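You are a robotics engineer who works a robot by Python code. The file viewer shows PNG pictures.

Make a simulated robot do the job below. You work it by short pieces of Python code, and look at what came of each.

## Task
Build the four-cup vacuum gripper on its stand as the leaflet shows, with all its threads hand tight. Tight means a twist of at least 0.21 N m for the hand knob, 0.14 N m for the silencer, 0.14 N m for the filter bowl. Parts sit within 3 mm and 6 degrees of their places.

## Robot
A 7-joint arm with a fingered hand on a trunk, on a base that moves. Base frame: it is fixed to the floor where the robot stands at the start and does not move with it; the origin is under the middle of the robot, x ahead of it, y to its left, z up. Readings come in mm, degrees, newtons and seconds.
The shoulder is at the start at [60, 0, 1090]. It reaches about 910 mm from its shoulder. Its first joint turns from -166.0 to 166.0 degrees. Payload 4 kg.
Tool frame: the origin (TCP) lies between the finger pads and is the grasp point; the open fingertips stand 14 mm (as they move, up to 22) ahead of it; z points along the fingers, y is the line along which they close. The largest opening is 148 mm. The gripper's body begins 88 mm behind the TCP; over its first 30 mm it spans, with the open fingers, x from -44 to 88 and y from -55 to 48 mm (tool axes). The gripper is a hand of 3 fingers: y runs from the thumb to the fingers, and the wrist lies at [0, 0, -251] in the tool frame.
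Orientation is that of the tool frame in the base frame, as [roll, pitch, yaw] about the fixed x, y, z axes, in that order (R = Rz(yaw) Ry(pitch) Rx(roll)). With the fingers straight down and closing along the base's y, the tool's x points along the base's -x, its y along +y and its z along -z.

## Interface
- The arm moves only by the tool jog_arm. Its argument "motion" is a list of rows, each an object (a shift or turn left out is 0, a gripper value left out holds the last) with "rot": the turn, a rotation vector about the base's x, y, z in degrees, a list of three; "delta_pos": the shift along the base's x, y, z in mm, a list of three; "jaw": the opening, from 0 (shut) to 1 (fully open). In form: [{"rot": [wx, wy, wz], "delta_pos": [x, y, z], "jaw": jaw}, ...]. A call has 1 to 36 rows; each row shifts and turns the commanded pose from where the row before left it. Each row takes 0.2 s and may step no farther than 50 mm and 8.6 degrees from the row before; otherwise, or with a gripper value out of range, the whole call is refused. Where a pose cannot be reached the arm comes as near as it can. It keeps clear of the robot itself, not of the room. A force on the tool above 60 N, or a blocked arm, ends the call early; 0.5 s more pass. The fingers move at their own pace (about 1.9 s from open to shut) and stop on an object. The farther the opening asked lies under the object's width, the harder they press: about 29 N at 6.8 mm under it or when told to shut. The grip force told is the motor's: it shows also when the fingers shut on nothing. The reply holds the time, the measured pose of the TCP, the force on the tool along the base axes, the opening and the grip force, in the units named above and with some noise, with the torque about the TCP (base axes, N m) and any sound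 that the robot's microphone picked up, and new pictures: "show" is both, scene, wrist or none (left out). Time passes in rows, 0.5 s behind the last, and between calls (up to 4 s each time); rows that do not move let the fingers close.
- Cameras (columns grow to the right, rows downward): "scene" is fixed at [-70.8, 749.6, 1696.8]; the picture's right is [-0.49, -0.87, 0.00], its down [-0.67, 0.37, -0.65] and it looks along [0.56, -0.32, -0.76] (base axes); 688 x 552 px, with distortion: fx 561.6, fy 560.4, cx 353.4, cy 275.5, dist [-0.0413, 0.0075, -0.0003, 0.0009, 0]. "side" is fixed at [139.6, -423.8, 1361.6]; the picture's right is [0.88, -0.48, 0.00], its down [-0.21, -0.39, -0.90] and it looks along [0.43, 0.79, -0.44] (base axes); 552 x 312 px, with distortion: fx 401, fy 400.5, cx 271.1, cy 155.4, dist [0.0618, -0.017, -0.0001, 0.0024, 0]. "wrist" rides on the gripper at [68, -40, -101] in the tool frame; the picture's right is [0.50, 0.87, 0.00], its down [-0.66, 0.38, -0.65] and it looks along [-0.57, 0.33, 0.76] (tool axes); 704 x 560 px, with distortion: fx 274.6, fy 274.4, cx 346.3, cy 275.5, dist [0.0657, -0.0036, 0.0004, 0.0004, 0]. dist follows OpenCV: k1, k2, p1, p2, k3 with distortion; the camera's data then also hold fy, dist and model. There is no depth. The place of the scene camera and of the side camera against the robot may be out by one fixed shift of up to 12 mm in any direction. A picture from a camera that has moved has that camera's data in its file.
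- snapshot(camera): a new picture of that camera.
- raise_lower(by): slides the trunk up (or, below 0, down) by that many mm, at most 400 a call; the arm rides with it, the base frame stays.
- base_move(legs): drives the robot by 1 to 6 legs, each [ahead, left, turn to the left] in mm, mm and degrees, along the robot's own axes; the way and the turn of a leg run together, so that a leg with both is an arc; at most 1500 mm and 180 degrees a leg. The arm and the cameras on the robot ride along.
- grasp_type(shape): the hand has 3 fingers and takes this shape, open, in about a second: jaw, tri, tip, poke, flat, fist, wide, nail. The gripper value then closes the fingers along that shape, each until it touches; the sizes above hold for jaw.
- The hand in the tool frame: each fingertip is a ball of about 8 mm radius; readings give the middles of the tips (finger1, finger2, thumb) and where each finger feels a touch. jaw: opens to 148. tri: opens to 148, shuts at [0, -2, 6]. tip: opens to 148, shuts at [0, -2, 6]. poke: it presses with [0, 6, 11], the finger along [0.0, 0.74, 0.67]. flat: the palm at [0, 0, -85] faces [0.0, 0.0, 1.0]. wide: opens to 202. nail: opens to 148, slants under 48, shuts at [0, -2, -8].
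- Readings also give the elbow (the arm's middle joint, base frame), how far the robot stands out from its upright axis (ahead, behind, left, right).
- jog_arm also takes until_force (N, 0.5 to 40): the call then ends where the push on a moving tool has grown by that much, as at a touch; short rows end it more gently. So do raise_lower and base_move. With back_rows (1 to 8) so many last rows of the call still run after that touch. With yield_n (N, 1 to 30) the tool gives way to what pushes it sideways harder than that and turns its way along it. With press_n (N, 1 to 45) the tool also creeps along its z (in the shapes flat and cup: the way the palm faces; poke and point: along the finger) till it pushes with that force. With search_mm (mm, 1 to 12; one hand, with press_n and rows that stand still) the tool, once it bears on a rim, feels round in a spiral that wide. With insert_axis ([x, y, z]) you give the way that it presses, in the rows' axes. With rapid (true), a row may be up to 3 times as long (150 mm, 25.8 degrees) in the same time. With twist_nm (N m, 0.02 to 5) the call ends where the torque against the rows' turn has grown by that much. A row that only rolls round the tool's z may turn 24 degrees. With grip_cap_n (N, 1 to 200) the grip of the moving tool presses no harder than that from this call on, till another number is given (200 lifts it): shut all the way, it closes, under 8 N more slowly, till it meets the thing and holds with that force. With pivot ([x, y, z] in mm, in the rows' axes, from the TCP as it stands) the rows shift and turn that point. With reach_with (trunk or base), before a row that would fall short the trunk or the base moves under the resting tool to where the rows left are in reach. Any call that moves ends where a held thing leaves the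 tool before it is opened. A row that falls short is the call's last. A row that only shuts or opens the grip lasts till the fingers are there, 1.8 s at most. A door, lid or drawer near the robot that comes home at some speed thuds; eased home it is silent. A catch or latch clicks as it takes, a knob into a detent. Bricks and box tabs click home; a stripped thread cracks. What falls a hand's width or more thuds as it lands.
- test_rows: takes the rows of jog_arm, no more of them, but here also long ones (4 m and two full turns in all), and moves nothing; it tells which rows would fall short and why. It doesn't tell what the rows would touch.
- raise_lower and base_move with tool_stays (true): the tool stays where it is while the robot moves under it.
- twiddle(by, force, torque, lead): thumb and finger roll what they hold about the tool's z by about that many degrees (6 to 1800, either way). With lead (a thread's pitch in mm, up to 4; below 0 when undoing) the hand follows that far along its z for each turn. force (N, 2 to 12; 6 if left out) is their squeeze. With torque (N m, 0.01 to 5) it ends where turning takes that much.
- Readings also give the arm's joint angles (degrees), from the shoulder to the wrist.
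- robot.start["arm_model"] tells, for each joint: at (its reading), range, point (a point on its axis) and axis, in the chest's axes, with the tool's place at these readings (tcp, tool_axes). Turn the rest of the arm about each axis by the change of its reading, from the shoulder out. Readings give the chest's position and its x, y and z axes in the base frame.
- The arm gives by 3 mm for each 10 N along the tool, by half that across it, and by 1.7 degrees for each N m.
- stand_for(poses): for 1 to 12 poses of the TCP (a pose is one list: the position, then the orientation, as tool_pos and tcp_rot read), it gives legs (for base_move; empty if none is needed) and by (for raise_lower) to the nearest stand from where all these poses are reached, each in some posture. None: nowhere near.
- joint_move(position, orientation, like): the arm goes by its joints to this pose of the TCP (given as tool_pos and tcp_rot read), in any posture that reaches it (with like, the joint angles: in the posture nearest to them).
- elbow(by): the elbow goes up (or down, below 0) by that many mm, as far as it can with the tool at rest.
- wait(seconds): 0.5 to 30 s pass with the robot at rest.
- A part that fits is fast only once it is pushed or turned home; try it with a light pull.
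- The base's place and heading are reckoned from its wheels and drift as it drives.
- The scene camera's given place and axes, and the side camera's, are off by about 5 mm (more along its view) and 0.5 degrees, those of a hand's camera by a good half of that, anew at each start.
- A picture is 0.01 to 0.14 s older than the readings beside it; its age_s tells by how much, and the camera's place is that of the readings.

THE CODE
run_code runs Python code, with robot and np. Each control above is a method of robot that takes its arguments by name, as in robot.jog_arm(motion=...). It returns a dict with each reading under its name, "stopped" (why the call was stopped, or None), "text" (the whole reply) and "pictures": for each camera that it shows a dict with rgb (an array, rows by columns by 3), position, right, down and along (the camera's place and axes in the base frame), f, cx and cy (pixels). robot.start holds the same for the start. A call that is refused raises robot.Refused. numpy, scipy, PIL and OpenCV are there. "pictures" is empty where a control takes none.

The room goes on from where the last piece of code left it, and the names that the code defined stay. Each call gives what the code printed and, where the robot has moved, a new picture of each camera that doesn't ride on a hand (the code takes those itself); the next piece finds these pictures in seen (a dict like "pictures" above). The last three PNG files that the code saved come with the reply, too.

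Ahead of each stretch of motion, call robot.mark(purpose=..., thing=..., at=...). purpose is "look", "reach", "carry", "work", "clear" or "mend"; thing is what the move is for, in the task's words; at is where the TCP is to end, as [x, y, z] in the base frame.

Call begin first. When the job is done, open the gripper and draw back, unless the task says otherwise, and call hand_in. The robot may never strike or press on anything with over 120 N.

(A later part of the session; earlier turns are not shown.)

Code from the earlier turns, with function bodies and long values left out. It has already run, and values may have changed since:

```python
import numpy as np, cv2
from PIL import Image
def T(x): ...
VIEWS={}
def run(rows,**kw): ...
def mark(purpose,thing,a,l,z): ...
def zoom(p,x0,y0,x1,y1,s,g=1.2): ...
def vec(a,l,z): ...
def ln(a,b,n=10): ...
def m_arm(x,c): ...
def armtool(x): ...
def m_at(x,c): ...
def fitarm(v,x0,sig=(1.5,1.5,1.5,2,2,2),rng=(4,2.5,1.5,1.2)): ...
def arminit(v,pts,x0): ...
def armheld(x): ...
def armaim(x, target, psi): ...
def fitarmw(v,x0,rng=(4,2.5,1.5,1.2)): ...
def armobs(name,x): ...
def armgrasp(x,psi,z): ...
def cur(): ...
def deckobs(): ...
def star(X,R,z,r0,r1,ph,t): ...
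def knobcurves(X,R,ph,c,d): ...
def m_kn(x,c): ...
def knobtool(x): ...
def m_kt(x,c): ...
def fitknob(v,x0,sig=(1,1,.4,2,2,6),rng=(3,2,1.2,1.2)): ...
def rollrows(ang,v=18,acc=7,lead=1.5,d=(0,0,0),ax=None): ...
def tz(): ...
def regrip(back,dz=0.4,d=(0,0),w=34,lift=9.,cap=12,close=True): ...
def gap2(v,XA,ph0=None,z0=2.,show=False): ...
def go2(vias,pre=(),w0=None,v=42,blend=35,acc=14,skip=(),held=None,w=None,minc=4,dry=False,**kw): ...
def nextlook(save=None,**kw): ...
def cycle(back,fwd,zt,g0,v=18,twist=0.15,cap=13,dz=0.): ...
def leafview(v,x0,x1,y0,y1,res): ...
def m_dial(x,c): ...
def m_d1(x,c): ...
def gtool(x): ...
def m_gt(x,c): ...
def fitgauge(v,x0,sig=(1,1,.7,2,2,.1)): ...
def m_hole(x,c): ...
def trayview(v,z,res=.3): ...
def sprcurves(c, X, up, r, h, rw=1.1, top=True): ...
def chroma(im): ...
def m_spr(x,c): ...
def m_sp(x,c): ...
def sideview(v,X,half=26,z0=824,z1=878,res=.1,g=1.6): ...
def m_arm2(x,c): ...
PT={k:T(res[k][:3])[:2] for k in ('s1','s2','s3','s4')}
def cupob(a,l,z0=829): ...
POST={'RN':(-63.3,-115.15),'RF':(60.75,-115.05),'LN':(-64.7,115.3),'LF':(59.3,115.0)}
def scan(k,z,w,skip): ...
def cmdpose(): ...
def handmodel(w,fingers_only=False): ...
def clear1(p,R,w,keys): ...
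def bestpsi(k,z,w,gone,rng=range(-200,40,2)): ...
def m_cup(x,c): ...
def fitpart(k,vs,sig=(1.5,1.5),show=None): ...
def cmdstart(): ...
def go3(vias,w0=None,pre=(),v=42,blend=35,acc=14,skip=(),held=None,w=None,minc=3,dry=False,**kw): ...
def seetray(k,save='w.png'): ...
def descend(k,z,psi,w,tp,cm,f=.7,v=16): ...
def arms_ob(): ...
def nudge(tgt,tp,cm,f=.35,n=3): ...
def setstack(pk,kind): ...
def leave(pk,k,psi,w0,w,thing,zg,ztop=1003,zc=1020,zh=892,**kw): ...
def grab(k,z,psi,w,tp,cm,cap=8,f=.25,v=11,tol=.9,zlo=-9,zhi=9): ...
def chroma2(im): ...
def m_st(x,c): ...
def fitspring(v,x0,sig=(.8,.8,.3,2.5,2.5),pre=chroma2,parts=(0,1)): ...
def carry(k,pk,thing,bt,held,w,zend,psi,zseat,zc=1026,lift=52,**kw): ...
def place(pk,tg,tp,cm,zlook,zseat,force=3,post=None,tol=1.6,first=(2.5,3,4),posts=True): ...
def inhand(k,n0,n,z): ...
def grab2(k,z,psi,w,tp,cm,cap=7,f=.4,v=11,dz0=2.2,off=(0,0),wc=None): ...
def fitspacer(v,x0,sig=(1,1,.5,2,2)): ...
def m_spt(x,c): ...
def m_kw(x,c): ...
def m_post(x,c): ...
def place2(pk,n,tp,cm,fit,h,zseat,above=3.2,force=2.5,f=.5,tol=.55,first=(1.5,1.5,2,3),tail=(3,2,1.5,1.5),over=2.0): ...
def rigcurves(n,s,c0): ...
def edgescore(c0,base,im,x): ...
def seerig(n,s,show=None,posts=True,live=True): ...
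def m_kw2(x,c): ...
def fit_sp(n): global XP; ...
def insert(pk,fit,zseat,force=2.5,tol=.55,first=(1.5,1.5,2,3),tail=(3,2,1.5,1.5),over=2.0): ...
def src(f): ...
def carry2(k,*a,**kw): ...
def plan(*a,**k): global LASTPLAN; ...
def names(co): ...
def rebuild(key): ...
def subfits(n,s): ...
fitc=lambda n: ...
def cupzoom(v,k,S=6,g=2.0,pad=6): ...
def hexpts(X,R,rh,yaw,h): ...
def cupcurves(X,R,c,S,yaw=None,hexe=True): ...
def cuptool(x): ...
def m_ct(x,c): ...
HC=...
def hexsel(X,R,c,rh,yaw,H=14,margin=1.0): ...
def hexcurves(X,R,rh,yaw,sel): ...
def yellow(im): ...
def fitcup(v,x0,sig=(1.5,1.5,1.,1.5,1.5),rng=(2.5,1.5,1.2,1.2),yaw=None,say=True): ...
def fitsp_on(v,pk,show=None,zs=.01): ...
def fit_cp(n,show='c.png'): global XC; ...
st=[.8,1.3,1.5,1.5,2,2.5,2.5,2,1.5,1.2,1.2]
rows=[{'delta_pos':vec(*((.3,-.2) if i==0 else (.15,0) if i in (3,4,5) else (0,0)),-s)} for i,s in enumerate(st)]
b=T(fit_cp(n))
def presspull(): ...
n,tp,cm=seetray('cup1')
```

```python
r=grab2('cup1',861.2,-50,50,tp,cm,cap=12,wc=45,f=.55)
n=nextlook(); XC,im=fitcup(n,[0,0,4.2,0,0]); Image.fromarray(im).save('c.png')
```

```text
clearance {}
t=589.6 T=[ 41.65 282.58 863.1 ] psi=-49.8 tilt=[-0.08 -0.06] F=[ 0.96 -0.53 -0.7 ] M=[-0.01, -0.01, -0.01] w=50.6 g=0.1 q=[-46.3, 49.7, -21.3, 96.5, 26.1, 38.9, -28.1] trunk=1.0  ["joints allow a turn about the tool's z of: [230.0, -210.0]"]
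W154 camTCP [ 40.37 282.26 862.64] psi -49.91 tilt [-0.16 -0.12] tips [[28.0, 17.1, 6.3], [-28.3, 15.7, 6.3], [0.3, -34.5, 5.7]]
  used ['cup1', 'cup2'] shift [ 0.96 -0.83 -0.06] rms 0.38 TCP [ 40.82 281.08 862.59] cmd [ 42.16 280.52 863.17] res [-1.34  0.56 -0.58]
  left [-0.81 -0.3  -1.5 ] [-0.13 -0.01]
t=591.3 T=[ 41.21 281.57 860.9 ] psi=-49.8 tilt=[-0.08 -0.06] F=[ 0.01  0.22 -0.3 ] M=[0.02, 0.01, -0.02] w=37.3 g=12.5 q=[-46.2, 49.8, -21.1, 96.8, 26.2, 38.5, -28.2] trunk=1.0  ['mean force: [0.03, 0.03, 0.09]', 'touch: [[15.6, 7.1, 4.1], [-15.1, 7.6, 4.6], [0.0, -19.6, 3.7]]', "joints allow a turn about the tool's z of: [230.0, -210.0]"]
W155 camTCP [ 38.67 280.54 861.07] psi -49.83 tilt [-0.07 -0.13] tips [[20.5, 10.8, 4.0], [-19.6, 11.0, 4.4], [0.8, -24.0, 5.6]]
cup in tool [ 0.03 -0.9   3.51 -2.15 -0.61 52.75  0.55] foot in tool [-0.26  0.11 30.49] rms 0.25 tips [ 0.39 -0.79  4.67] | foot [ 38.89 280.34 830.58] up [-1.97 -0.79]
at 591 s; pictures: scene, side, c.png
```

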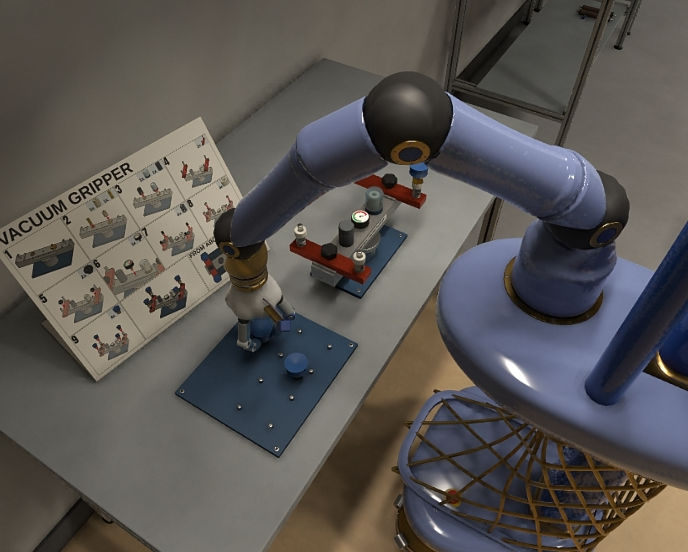

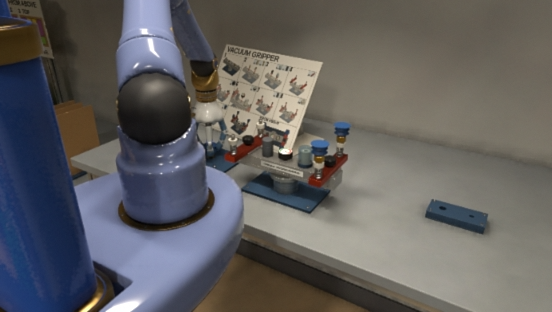

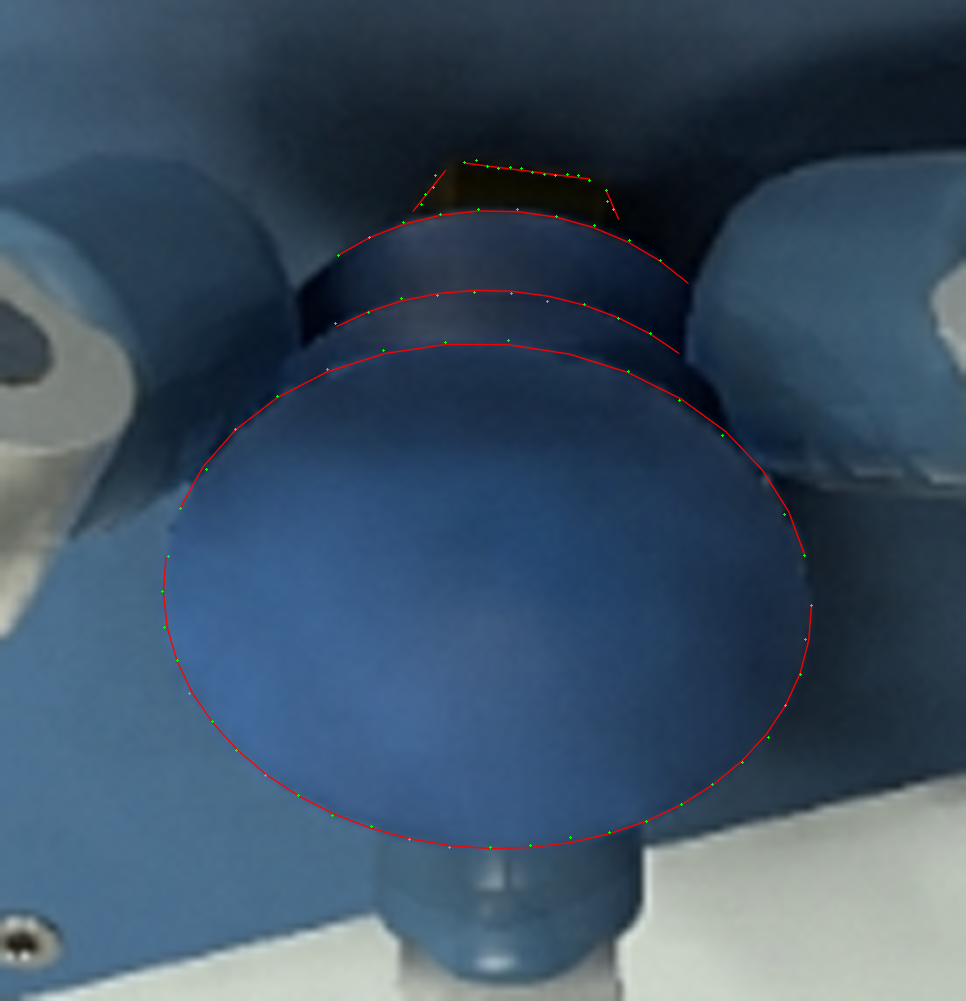

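```python
bt=cuptool(XC)[0]+[-.2,.1,.4]
carry2('cup1','LF','suction cup',bt,HC,32,1019,-50,998,lift=70,zc=1040,dry=True,minc=5)
print(np.round(np.array(LASTPLAN[1][0],float)))
carry2('cup1','LF','suction cup',bt,HC,32,1019,-50,998,lift=70,zc=1040,minc=5)
n=nextlook('w.png'); tp,cm=seerig(n,'L',show='r.png'); XC,im=fitcup(n,XC,yaw=XC[5]); XC0=XC.copy(); b=T(fit_cp(n)); s_=fitsp_on(n,'LF'); print('foot',b,'left',np.array(POST['LF'])-b[:2])
```

```text
11 rows; clearance {'armLfar': (8.1, 32)}
[[  41.  280.  932.  -50.]
 [  48.  231. 1027.  -50.]
 [  58.  127. 1041.  -50.]
 [  59.  115. 1019.  -50.]]
11 rows; clearance {'armLfar': (8.1, 32)}
t=593.9 T=[  59.37  116.92 1016.8 ] psi=-50.2 tilt=[0.1  0.35] F=[-0.52  0.51 -0.1 ] M=[0.02, 0.01, 0.01] w=37.2 g=11.8 q=[-36.3, 27.4, -31.9, 105.3, 18.3, 52.2, -42.9] trunk=1.0  ['touch: [[15.1, 7.4, 4.1], [-14.5, 8.3, 3.7], [0.6, -18.9, 3.4]]', "joints allow a turn about the tool's z of: [250.0, -190.0]"]
W156 camTCP [  57.49  116.44 1017.13] psi -50.27 tilt [0.16 0.39] tips [[20.5, 10.8, 4.0], [-19.6, 11.0, 4.4], [0.8, -24.0, 5.6]]
   W156 off prior [-0.59  0.79  1.1 ] sd [0.04 0.04 0.17] rms 0.30 TCP [  57.35  117.42 1017.94] cmd [  58.98  115.09 1019.14] res [-1.63  2.33 -1.19]
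cup in tool [ 0.04 -0.87  3.46 -2.16  0.33 53.03  0.9 ] foot in tool [ 0.19  0.14 30.44] rms 0.31 tips [ 0.39 -0.79  4.67] | foot [ 57.42 117.87 987.51] up [-1.62 -2.02]
cup in tool [ 0.02 -0.87  3.48 -2.13  0.3  52.83  0.9 ] foot in tool [ 0.16  0.13 30.46] rms 0.31 tips [ 0.39 -0.79  4.67] | foot [ 57.43 117.83 987.49] up [-1.61 -1.98]
  spacer at [ 59.43 116.42 966.7 ] post (59.3, 115.0) rms 0.36
foot [ 57.66 117.75 987.09] left [ 1.64 -2.75]
at 594 s; pictures: scene, side, w.png, r.png, c.png
```

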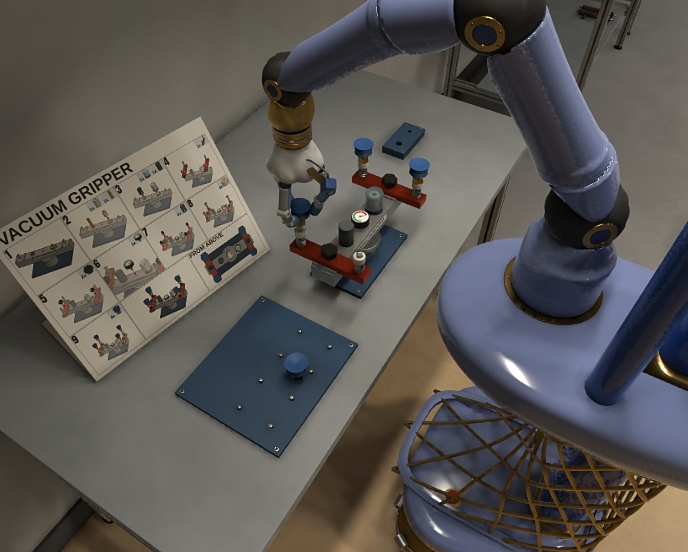

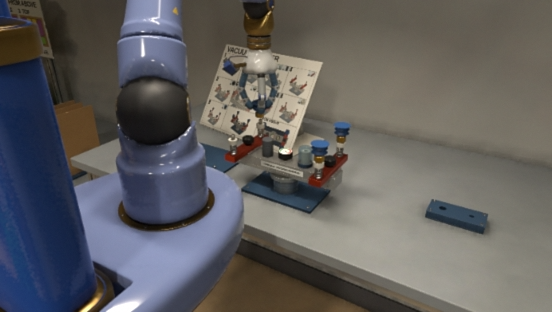

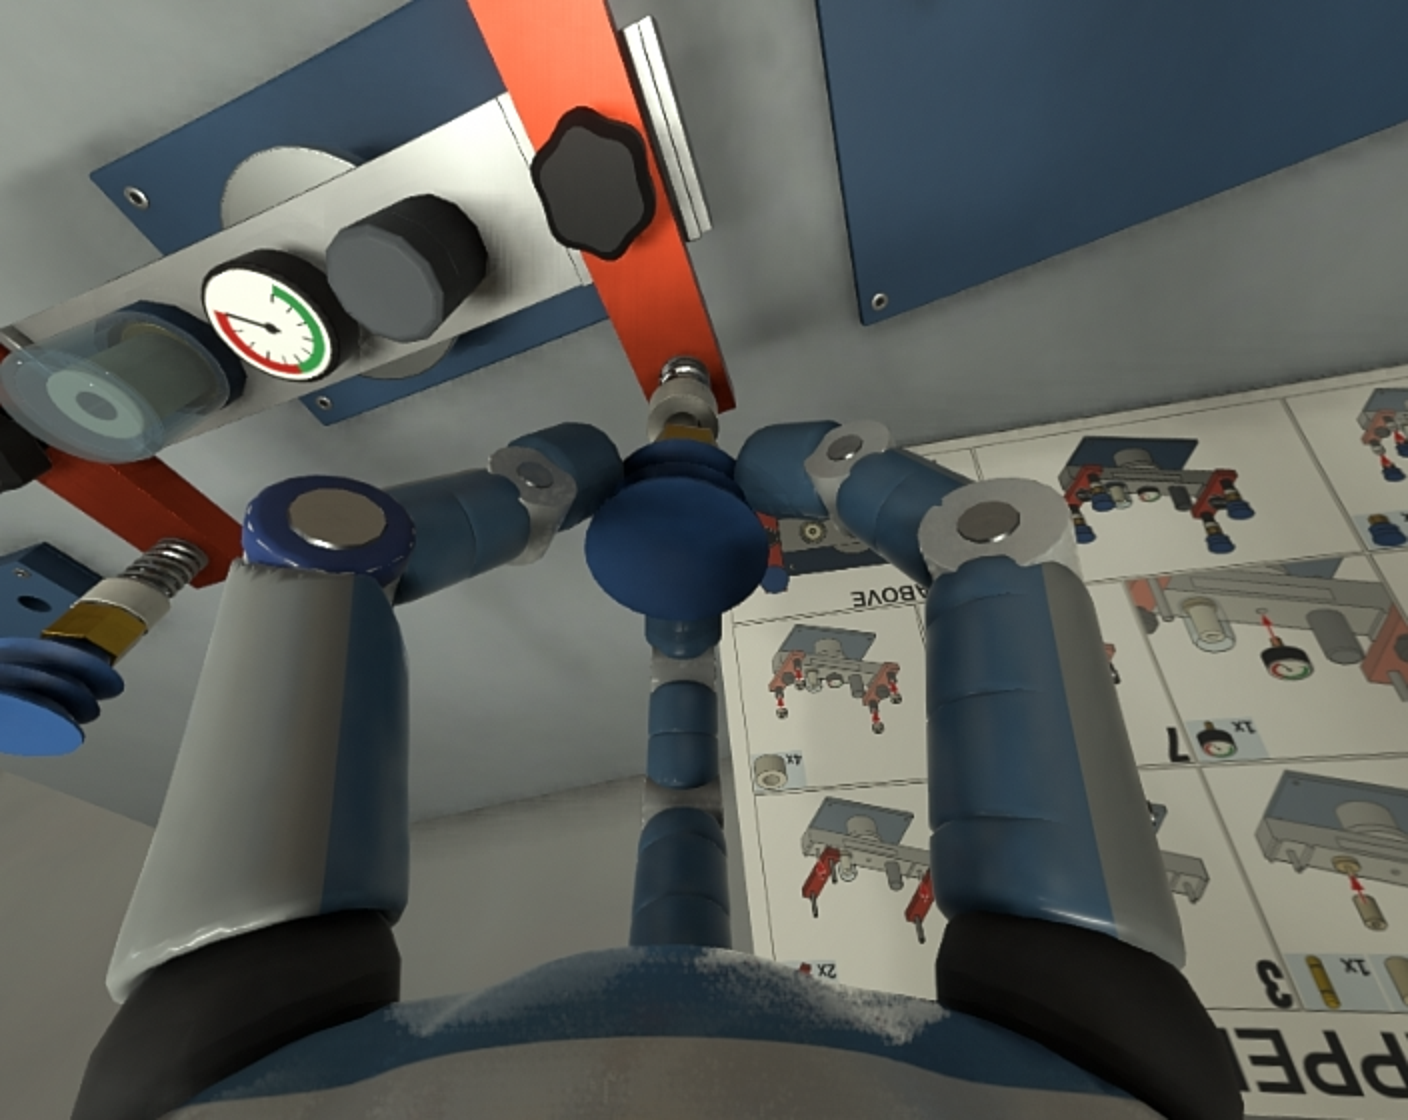

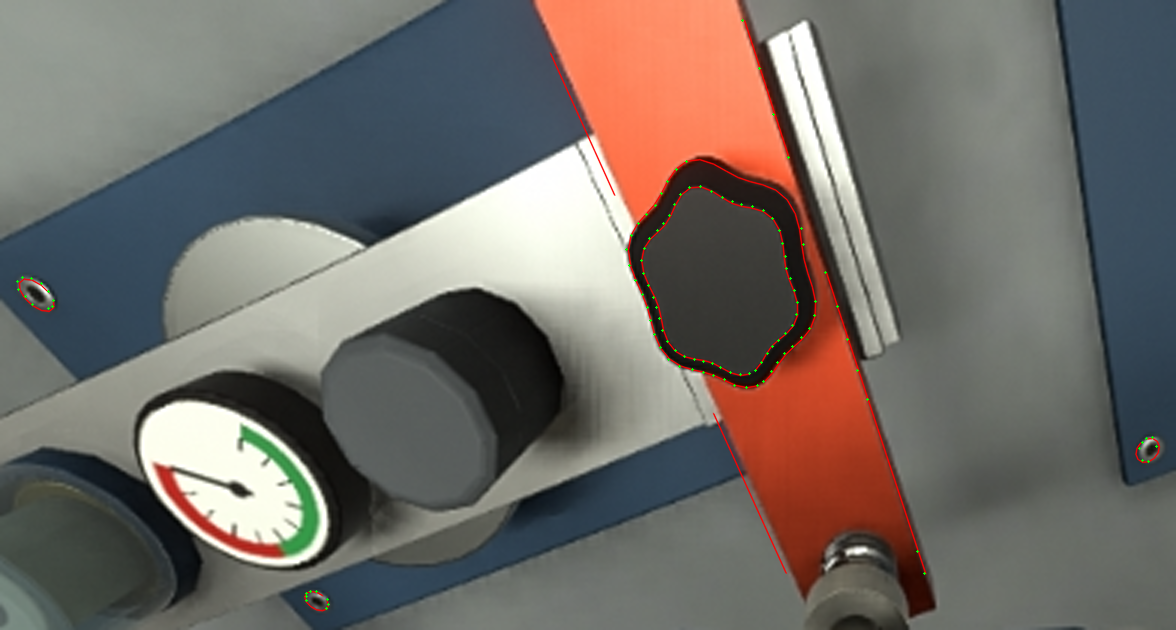

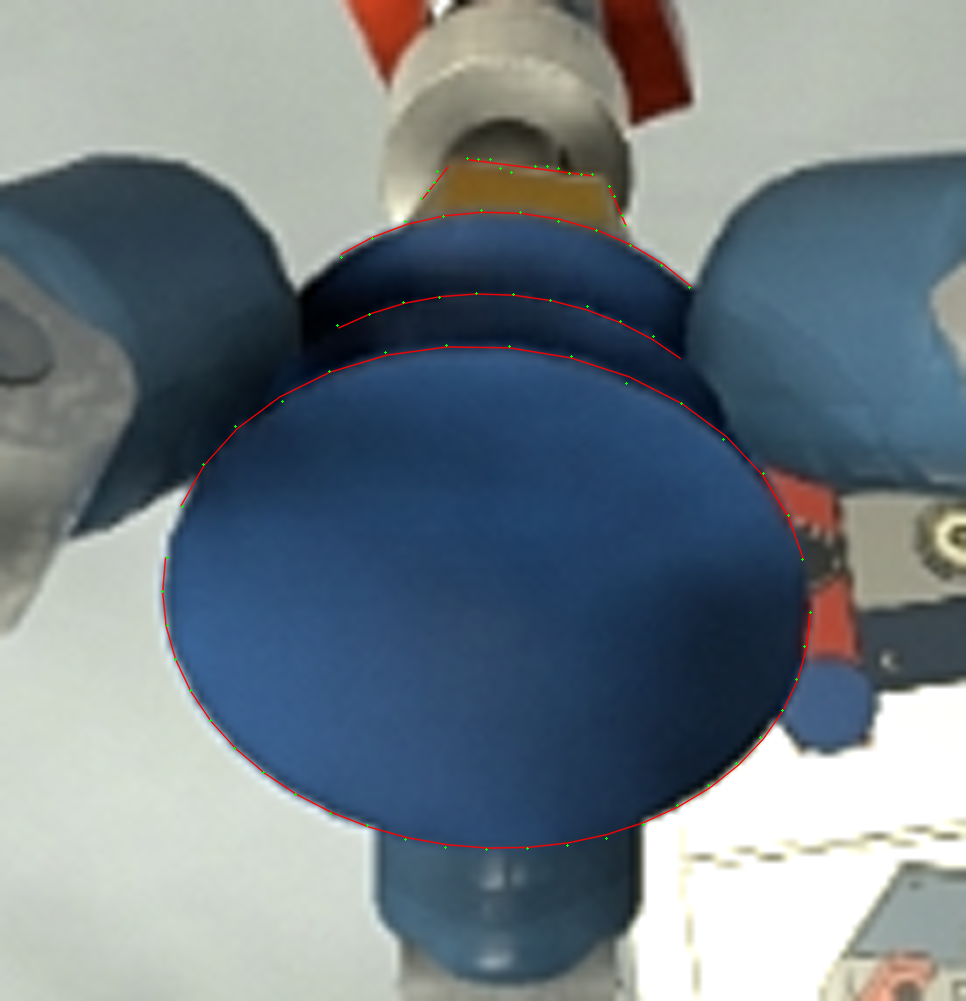

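```python
mark('carry','suction cup',*POST['LF'],998)
dz=982.3-b[2]+.5*(-1.2)
r=run([{'delta_pos':vec(.9*u,-1.1*u,dz*w_)} for u,w_ in ((.6,.25),(.4,.45),(0,.3))])
n=nextlook(); tp,cm=seerig(n,'L'); b=T(fit_cp(n)); s_=fitsp_on(n,'LF','r.png'); print('foot',b,'left',s_[:2]+[-.13,-.4]-b[:2])
```

```text
t=594.8 T=[  58.45  115.03 1011.7 ] psi=-50.2 tilt=[0.1  0.35] F=[-0.31 -1.2  -0.8 ] M=[0.0, 0.03, -0.02] w=37.2 g=11.8 q=[-35.9, 27.8, -31.7, 105.6, 18.6, 51.5, -43.4] trunk=1.0  ['touch: [[15.2, 7.4, 4.0], [-14.8, 8.1, 4.6], [0.4, -17.9, 4.4]]', "joints allow a turn about the tool's z of: [250.0, -190.0]"]
W157 camTCP [  57.96  113.95 1012.47] psi -50.27 tilt [0.22 0.25] tips [[20.5, 10.8, 4.0], [-19.6, 11.0, 4.4], [0.8, -24.0, 5.6]]
   W157 off prior [-0.36  1.1   0.57] sd [0.04 0.04 0.15] rms 0.29 TCP [  57.54  115.37 1012.56] cmd [  59.8   113.96 1013.8 ] res [-2.26  1.41 -1.25]
cup in tool [ 0.05 -0.87  3.46 -2.31  0.29 52.04  0.79] foot in tool [ 0.18  0.22 30.44] rms 0.33 tips [ 0.39 -0.79  4.67] | foot [ 57.71 115.78 982.12] up [-1.82 -1.95]
  spacer at [ 59.25 116.25 966.7 ] post (59.3, 115.0) rms 0.47
foot [ 57.94 115.69 981.72] left [1.19 0.16]
at 595 s; pictures: scene, side, c.png, r.png
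```

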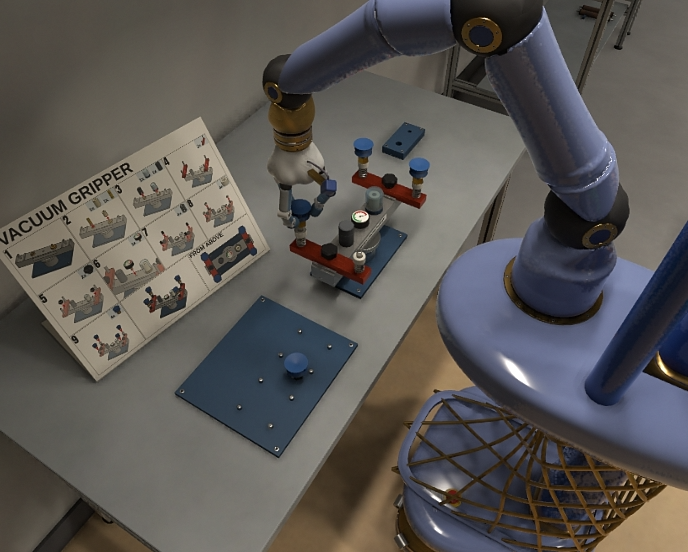

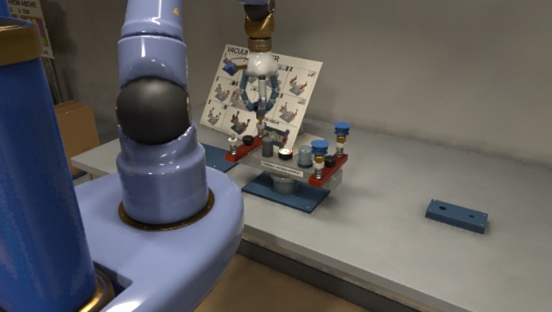

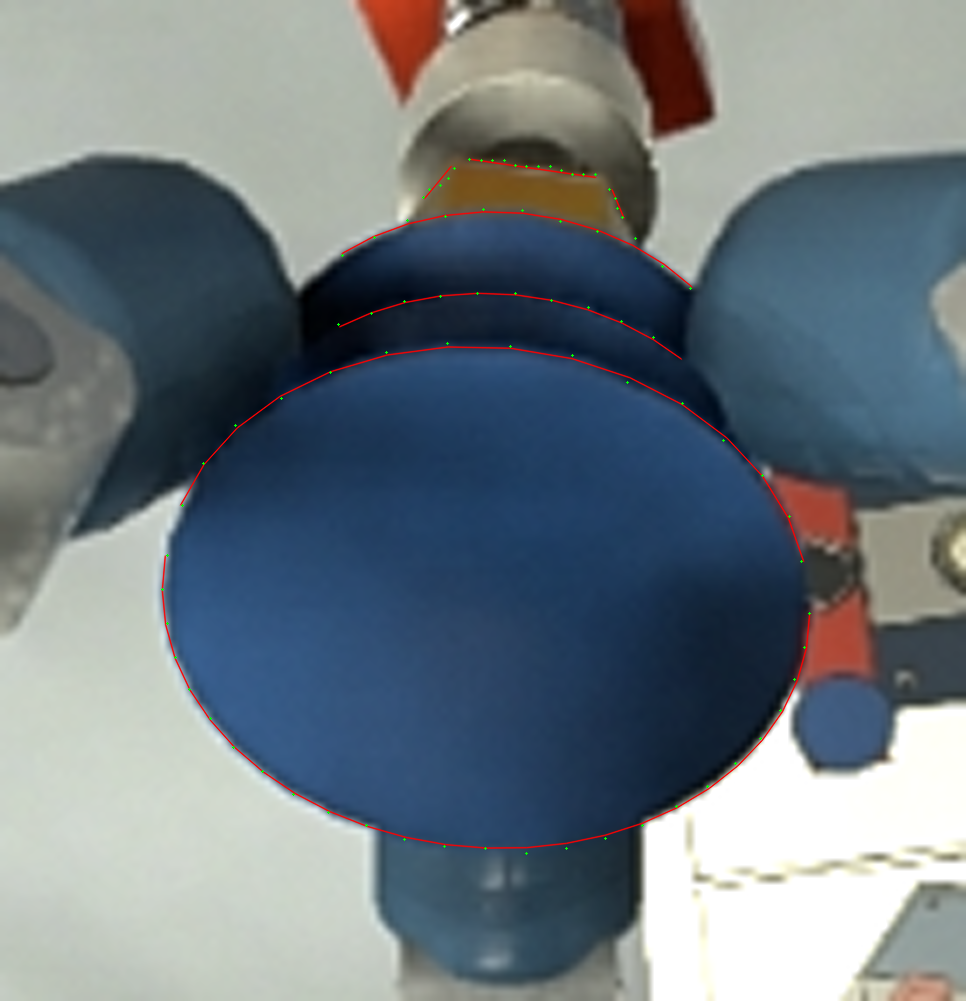

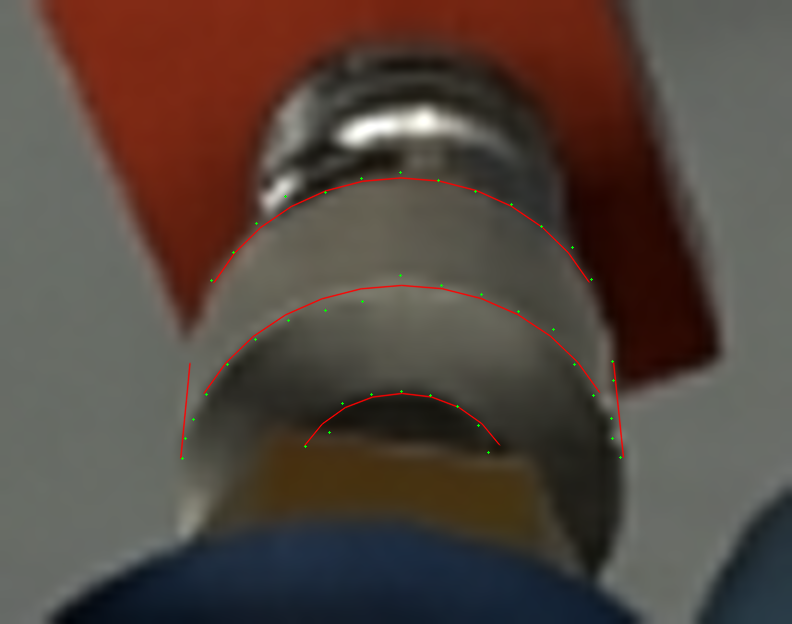

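```python
mark('work','suction cup',*POST['LF'],998)
st=[.4,1.1,1.4,1.5,2,2.5,2.5,2,1.5,1.3,1.2,1.2]
rows=[{'delta_pos':vec(*((1.0,.2) if i==0 else (.1,.15) if i in (4,5,6) else (0,0)),-s)} for i,s in enumerate(st)]
r=run(rows,until_force=5.5)
n=nextlook(); tp,cm=seerig(n,'L'); b=T(fit_cp(n)); print('foot',b)
```

```text
t=597.8 T=[ 59.83 114.84 998.6 ] psi=-50.2 tilt=[0.03 0.28] F=[ 0.49  0.07 -0.1 ] M=[-0.05, 0.01, -0.01] w=37.6 g=12.7 q=[-35.1, 29.4, -30.7, 105.9, 19.4, 49.8, -43.9] trunk=2.0 stopped in row 12: the force on the tool changed by as much as was asked; the commanded pose now lies on the row's line, as far along as the tool got ['touch: [[14.8, 9.1, 5.0], [-14.1, 9.3, 3.7], [0.4, -18.2, 3.9]]', "joints allow a turn about the tool's z of: [250.0, -190.0]", 'heard: snap', "stopped in row 12: the force on the tool changed by as much as was asked; the commanded pose now lies on the row's line, as far along as the tool got"]
W158 camTCP [ 60.75 115.15 998.98] psi -50.26 tilt [0.25 0.1 ] tips [[19.8, 12.0, 4.0], [-19.7, 12.4, 5.0], [-0.3, -23.7, 4.2]]
   W158 off prior [-0.75  1.3  -0.02] sd [0.04 0.04 0.12] rms 0.29 TCP [ 59.45 116.31 998.65] cmd [ 60.56 115.08 998.6 ] res [-1.11  1.24  0.05]
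cup in tool [-0.19 -0.29  3.41 -0.74  0.1  49.38  0.52] foot in tool [-0.15  0.06 30.41] rms 0.35 tips [-0.08 -0.32  4.4 ] | foot [ 59.72 116.29 968.24] up [-0.75 -0.64]
foot [ 59.95 116.2  967.85]
at 598 s; pictures: scene, side, c.png
```

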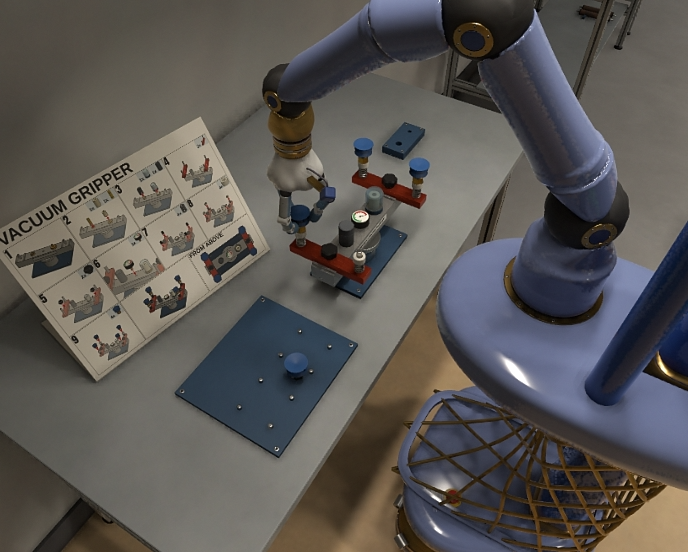

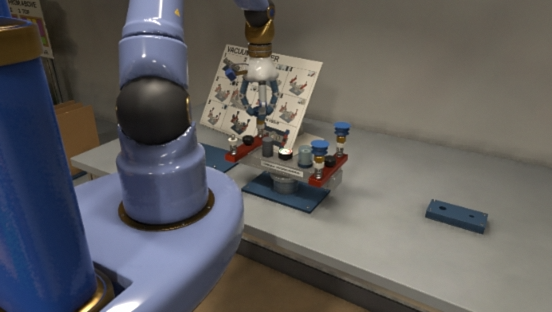

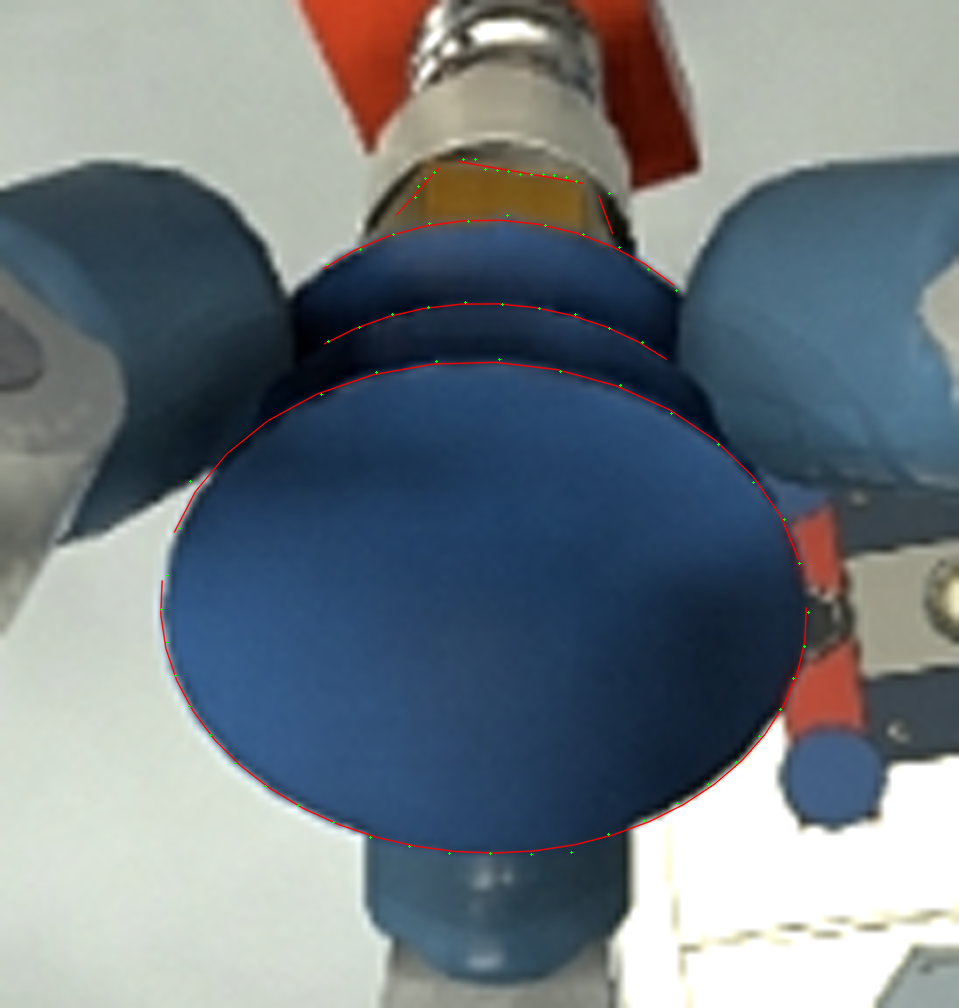

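```python
ok=presspull(); n=nextlook(); Image.fromarray(zoom(VIEWS[n],280,170,410,320,6,1.3)).save('c.png')
if ok:
    setstack('LF','cup')
    r=leave('LF','cup2',-50,52,50,'suction cup',861.3,ztop=1028,zh=899,minc=2)
    n,tp,cm=seetray('cup2'); print(fitpart('cup2',[n]),PT['cup2'])
```

```text
t=599.4 T=[ 60.24 115.19 998.2 ] psi=-50.2 tilt=[0.1  0.35] F=[ 0.08 -0.27  2.4 ] M=[-0.02, 0.05, -0.02] w=37.3 g=11.6 q=[-35.0, 29.5, -30.6, 105.8, 19.4, 49.8, -43.9] trunk=2.0 stopped in row 5: the force on the tool changed by as much as was asked; the commanded pose now lies on the row's line, as far along as the tool got ['touch: [[15.5, 8.1, 4.2], [-14.4, 8.4, 4.2], [0.3, -19.8, 3.9]]', "joints allow a turn about the tool's z of: [250.0, -190.0]", "stopped in row 5: the force on the tool changed by as much as was asked; the commanded pose now lies on the row's line, as far along as the tool got"]
t=600.8 T=[ 59.98 115.33 998.9 ] psi=-50.2 tilt=[0.03 0.28] F=[ 0.82 -0.79 -2.  ] M=[-0.02, 0.03, 0.01] w=36.3 g=11.8 q=[-35.0, 29.3, -30.5, 105.8, 19.3, 49.8, -43.8] trunk=2.0 stopped in row 4: the force on the tool changed by as much as was asked; the commanded pose now lies on the row's line, as far along as the tool got ['touch: [[15.1, 8.4, 4.6], [-15.9, 7.8, 3.4], [-1.6, -18.5, 3.6]]', "joints allow a turn about the tool's z of: [250.0, -190.0]", "stopped in row 4: the force on the tool changed by as much as was asked; the commanded pose now lies on the row's line, as far along as the tool got"]
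pressed -1.561516477286773 True pulled 1.5303942804093822 True
W159 camTCP [ 60.86 115.59 999.27] psi -50.24 tilt [0.24 0.1 ] tips [[20.0, 11.3, 3.7], [-20.0, 11.6, 4.4], [0.1, -24.4, 5.0]]
13 rows; clearance {'armLfar': (4.0, 3)}
t=604.8 T=[-55.25 304.05 899.  ] psi=-49.8 tilt=[0.08 0.06] F=[-0.42  0.69  0.2 ] M=[0.0, -0.01, 0.01] w=49.8 g=0.1 q=[-56.6, 37.5, -20.1, 112.5, 22.4, 33.8, -17.8] trunk=2.0  ["joints allow a turn about the tool's z of: [220.0, -220.0]"]
W160 camTCP [-54.99 305.01 899.06] psi -49.83 tilt [-0.15  0.1 ] tips [[29.2, 17.0, 5.9], [-28.7, 16.7, 5.8], [0.2, -32.8, 6.0]]
  used ['cup2'] shift [-0.94 -0.69 -0.75] rms 0.38 TCP [-56.15 304.86 898.31] cmd [-53.45 305.45 899.1 ] res [-2.7  -0.6  -0.79]
[-53.76 305.62] [-53.8  305.58]
at 605 s; pictures: scene, side, c.png, w.png
```

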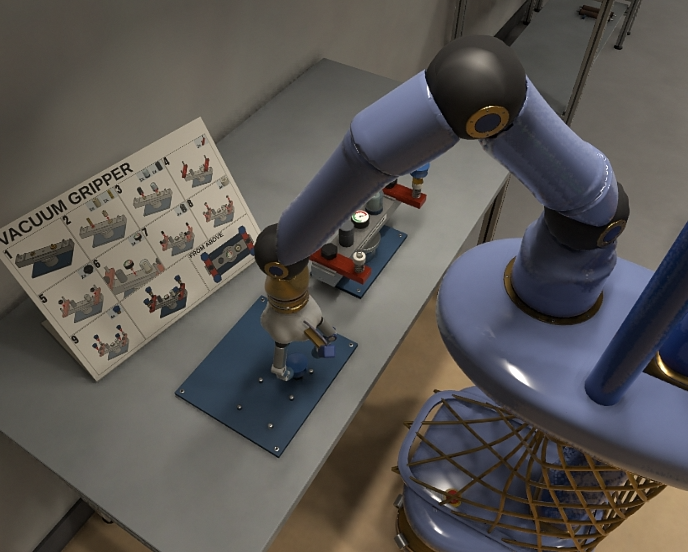

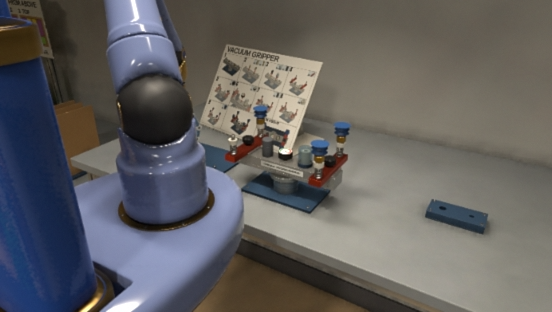

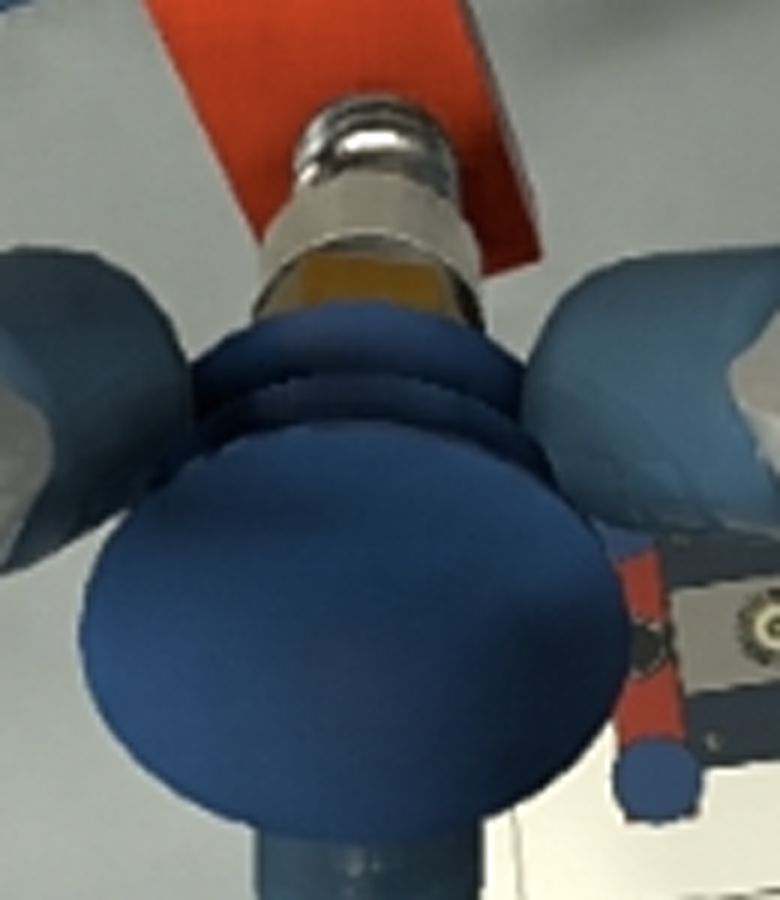

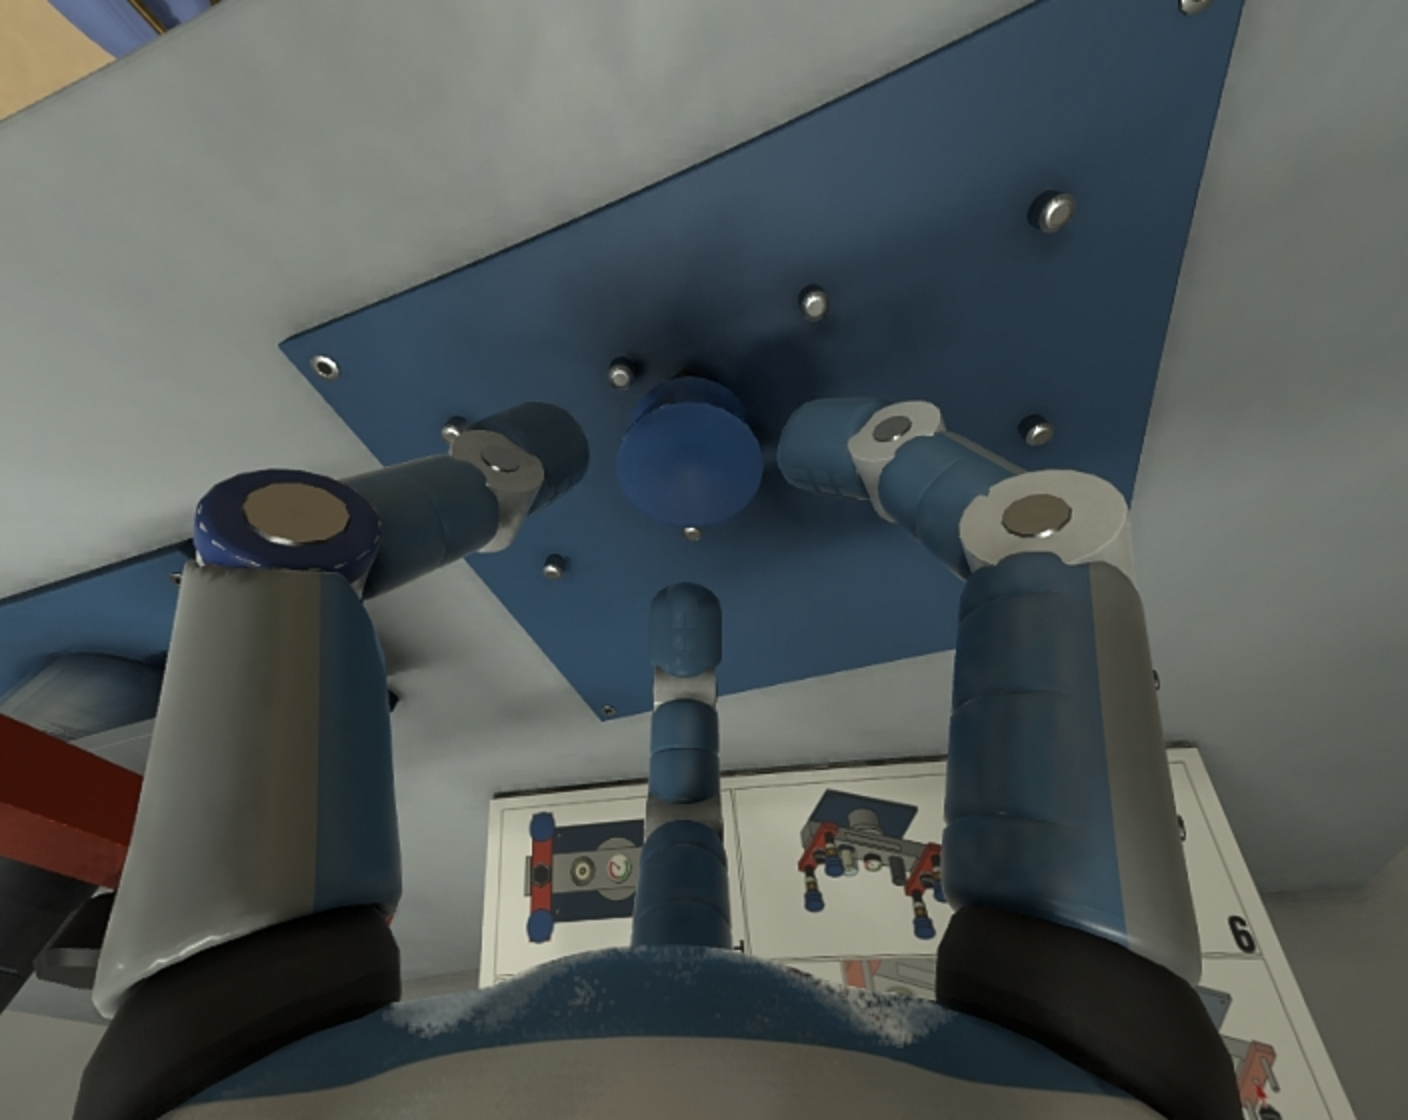

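```python
r=grab2('cup2',861.2,-50,50,tp,cm,cap=12,wc=45,f=.6)
n=nextlook(); XC,im=fitcup(n,[0,0,4.2,0,0]); Image.fromarray(im).save('c.png')
```

```text
clearance {}
t=606.1 T=[-52.94 305.98 865.  ] psi=-49.8 tilt=[0. 0.] F=[0.29 0.53 0.7 ] M=[0.0, 0.0, -0.02] w=49.8 g=0.1 q=[-54.4, 42.2, -17.4, 111.6, 24.1, 29.8, -19.2] trunk=2.0  ["joints allow a turn about the tool's z of: [220.0, -230.0]"]
W161 camTCP [-53.95 307.59 864.21] psi -49.77 tilt [-0.06  0.03] tips [[29.2, 17.0, 5.9], [-28.7, 16.7, 5.8], [0.2, -32.8, 6.0]]
  used ['cup2'] shift [ 0.55 -1.34 -0.76] rms 0.35 TCP [-54.11 306.15 863.45] cmd [-52.14 305.89 863.7 ] res [-1.97  0.27 -0.25]
  left [-0.11 -0.53 -2.3 ] [-0.03 -0.01]
t=607.9 T=[-53.3  305.72 861.2 ] psi=-49.8 tilt=[0.08 0.06] F=[ 0.01  0.22 -0.1 ] M=[-0.02, -0.02, 0.0] w=30.1 g=8.6 q=[-54.1, 42.5, -17.2, 111.6, 24.2, 29.5, -19.5] trunk=2.0  ['mean force: [-0.02, -0.03, 0.09]', 'touch: [[15.9, 8.8, 4.7], [-15.5, 8.8, 4.5], [-0.8, -18.7, 4.9]]', "joints allow a turn about the tool's z of: [220.0, -230.0]"]
W162 camTCP [-53.79 305.08 861.54] psi -49.85 tilt [-0.02  0.07] tips [[19.9, 12.4, 6.4], [-20.7, 12.2, 6.1], [0.3, -22.3, 5.6]]
cup in tool [ 0.03  0.47  4.9   0.18 -0.69 38.78  0.3 ] foot in tool [-0.29  0.39 31.9 ] rms 0.31 tips [-0.34  0.95  6.03] | foot [-53.32 305.14 829.65] up [-0.29  0.57]
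at 608 s; pictures: scene, side, c.png
```

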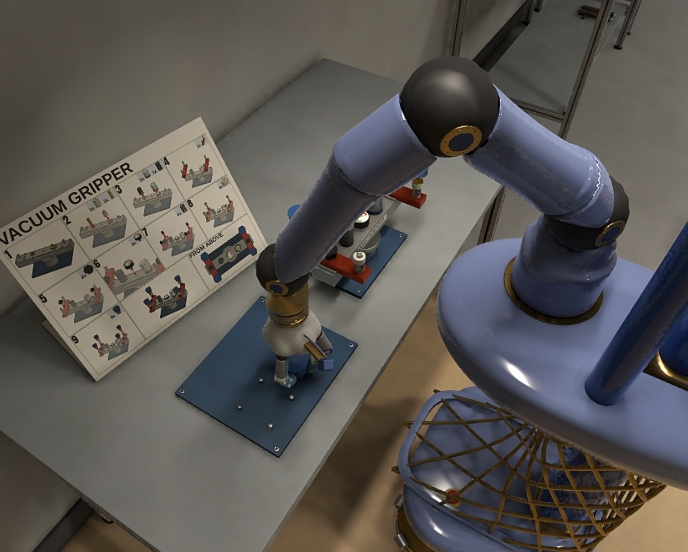

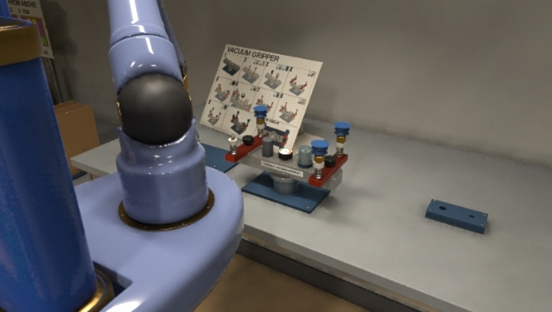

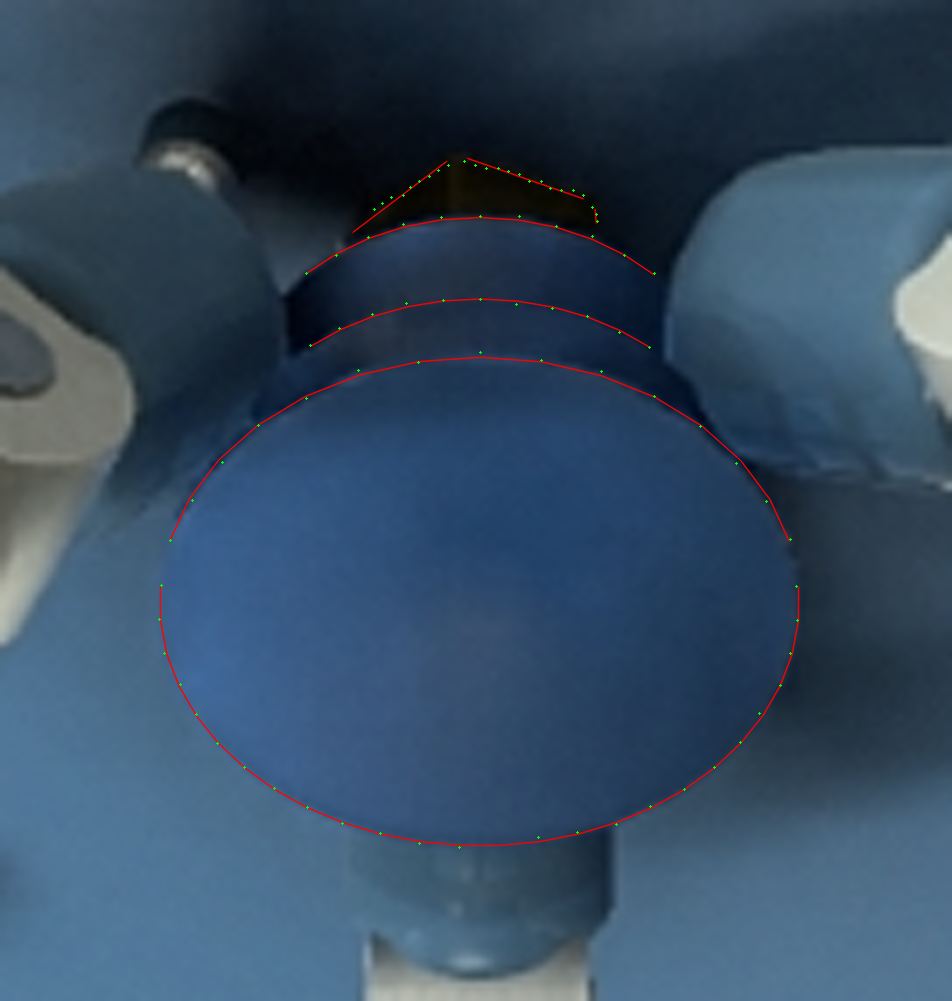

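```python
bt=cuptool(XC)[0]+[-.2,.1,.4]
carry2('cup2','LN','suction cup',bt,HC,32,1020.5,-50,999.5,lift=70,zc=1041,minc=5)
n=nextlook('w.png'); tp,cm=seerig(n,'L',show='r.png'); XC,im=fitcup(n,XC,yaw=XC[5]); XC0=XC.copy(); b=T(fit_cp(n)); s_=fitsp_on(n,'LN'); print('foot',b,'left',np.array(POST['LN'])-b[:2])
```

```text
11 rows; clearance {'armLnear': (9.5, 32), 'pins': (10.0, 0)}
t=610.5 T=[ -64.67  116.08 1017.3 ] psi=-50.1 tilt=[-0. -0.] F=[-0.34  0.42 -0.7 ] M=[0.01, -0.02, -0.02] w=32.0 g=8.3 q=[-47.7, 8.9, -34.1, 129.8, 7.2, 43.2, -30.2] trunk=2.0  ['touch: [[15.7, 9.6, 5.5], [-15.9, 7.8, 4.8], [-0.3, -17.5, 4.9]]', "joints allow a turn about the tool's z of: [260.0, -140.0]"]
W163 camTCP [ -64.63  116.02 1018.06] psi -50.17 tilt [-0.02 -0.19] tips [[20.2, 11.1, 6.9], [-19.6, 10.6, 6.4], [0.3, -22.3, 5.6]]
   W163 off prior [0.18 0.42 1.04] sd [0.11 0.08 0.27] rms 0.37 TCP [ -65.15  116.13 1018.62] cmd [ -64.97  115.35 1020.77] res [-0.17  0.78 -2.15]
cup in tool [-0.09  0.01  4.34  0.47  0.25 39.99  0.93] foot in tool [ 0.03 -0.21 31.34] rms 0.34 tips [0.43 0.25 6.3 ] | foot [-65.34 115.91 987.28] up [0.54 0.3 ]
cup in tool [-0.09  0.01  4.35  0.47  0.25 40.04  0.92] foot in tool [ 0.02 -0.21 31.35] rms 0.34 tips [0.43 0.25 6.3 ] | foot [-65.34 115.9  987.27] up [0.54 0.3 ]
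  spacer at [-65.11 115.7  966.7 ] post (-64.8, 115.5) rms 0.40
foot [-65.12 115.81 986.87] left [ 0.32 -0.31]
at 611 s; pictures: scene, side, w.png, r.png, c.png
```

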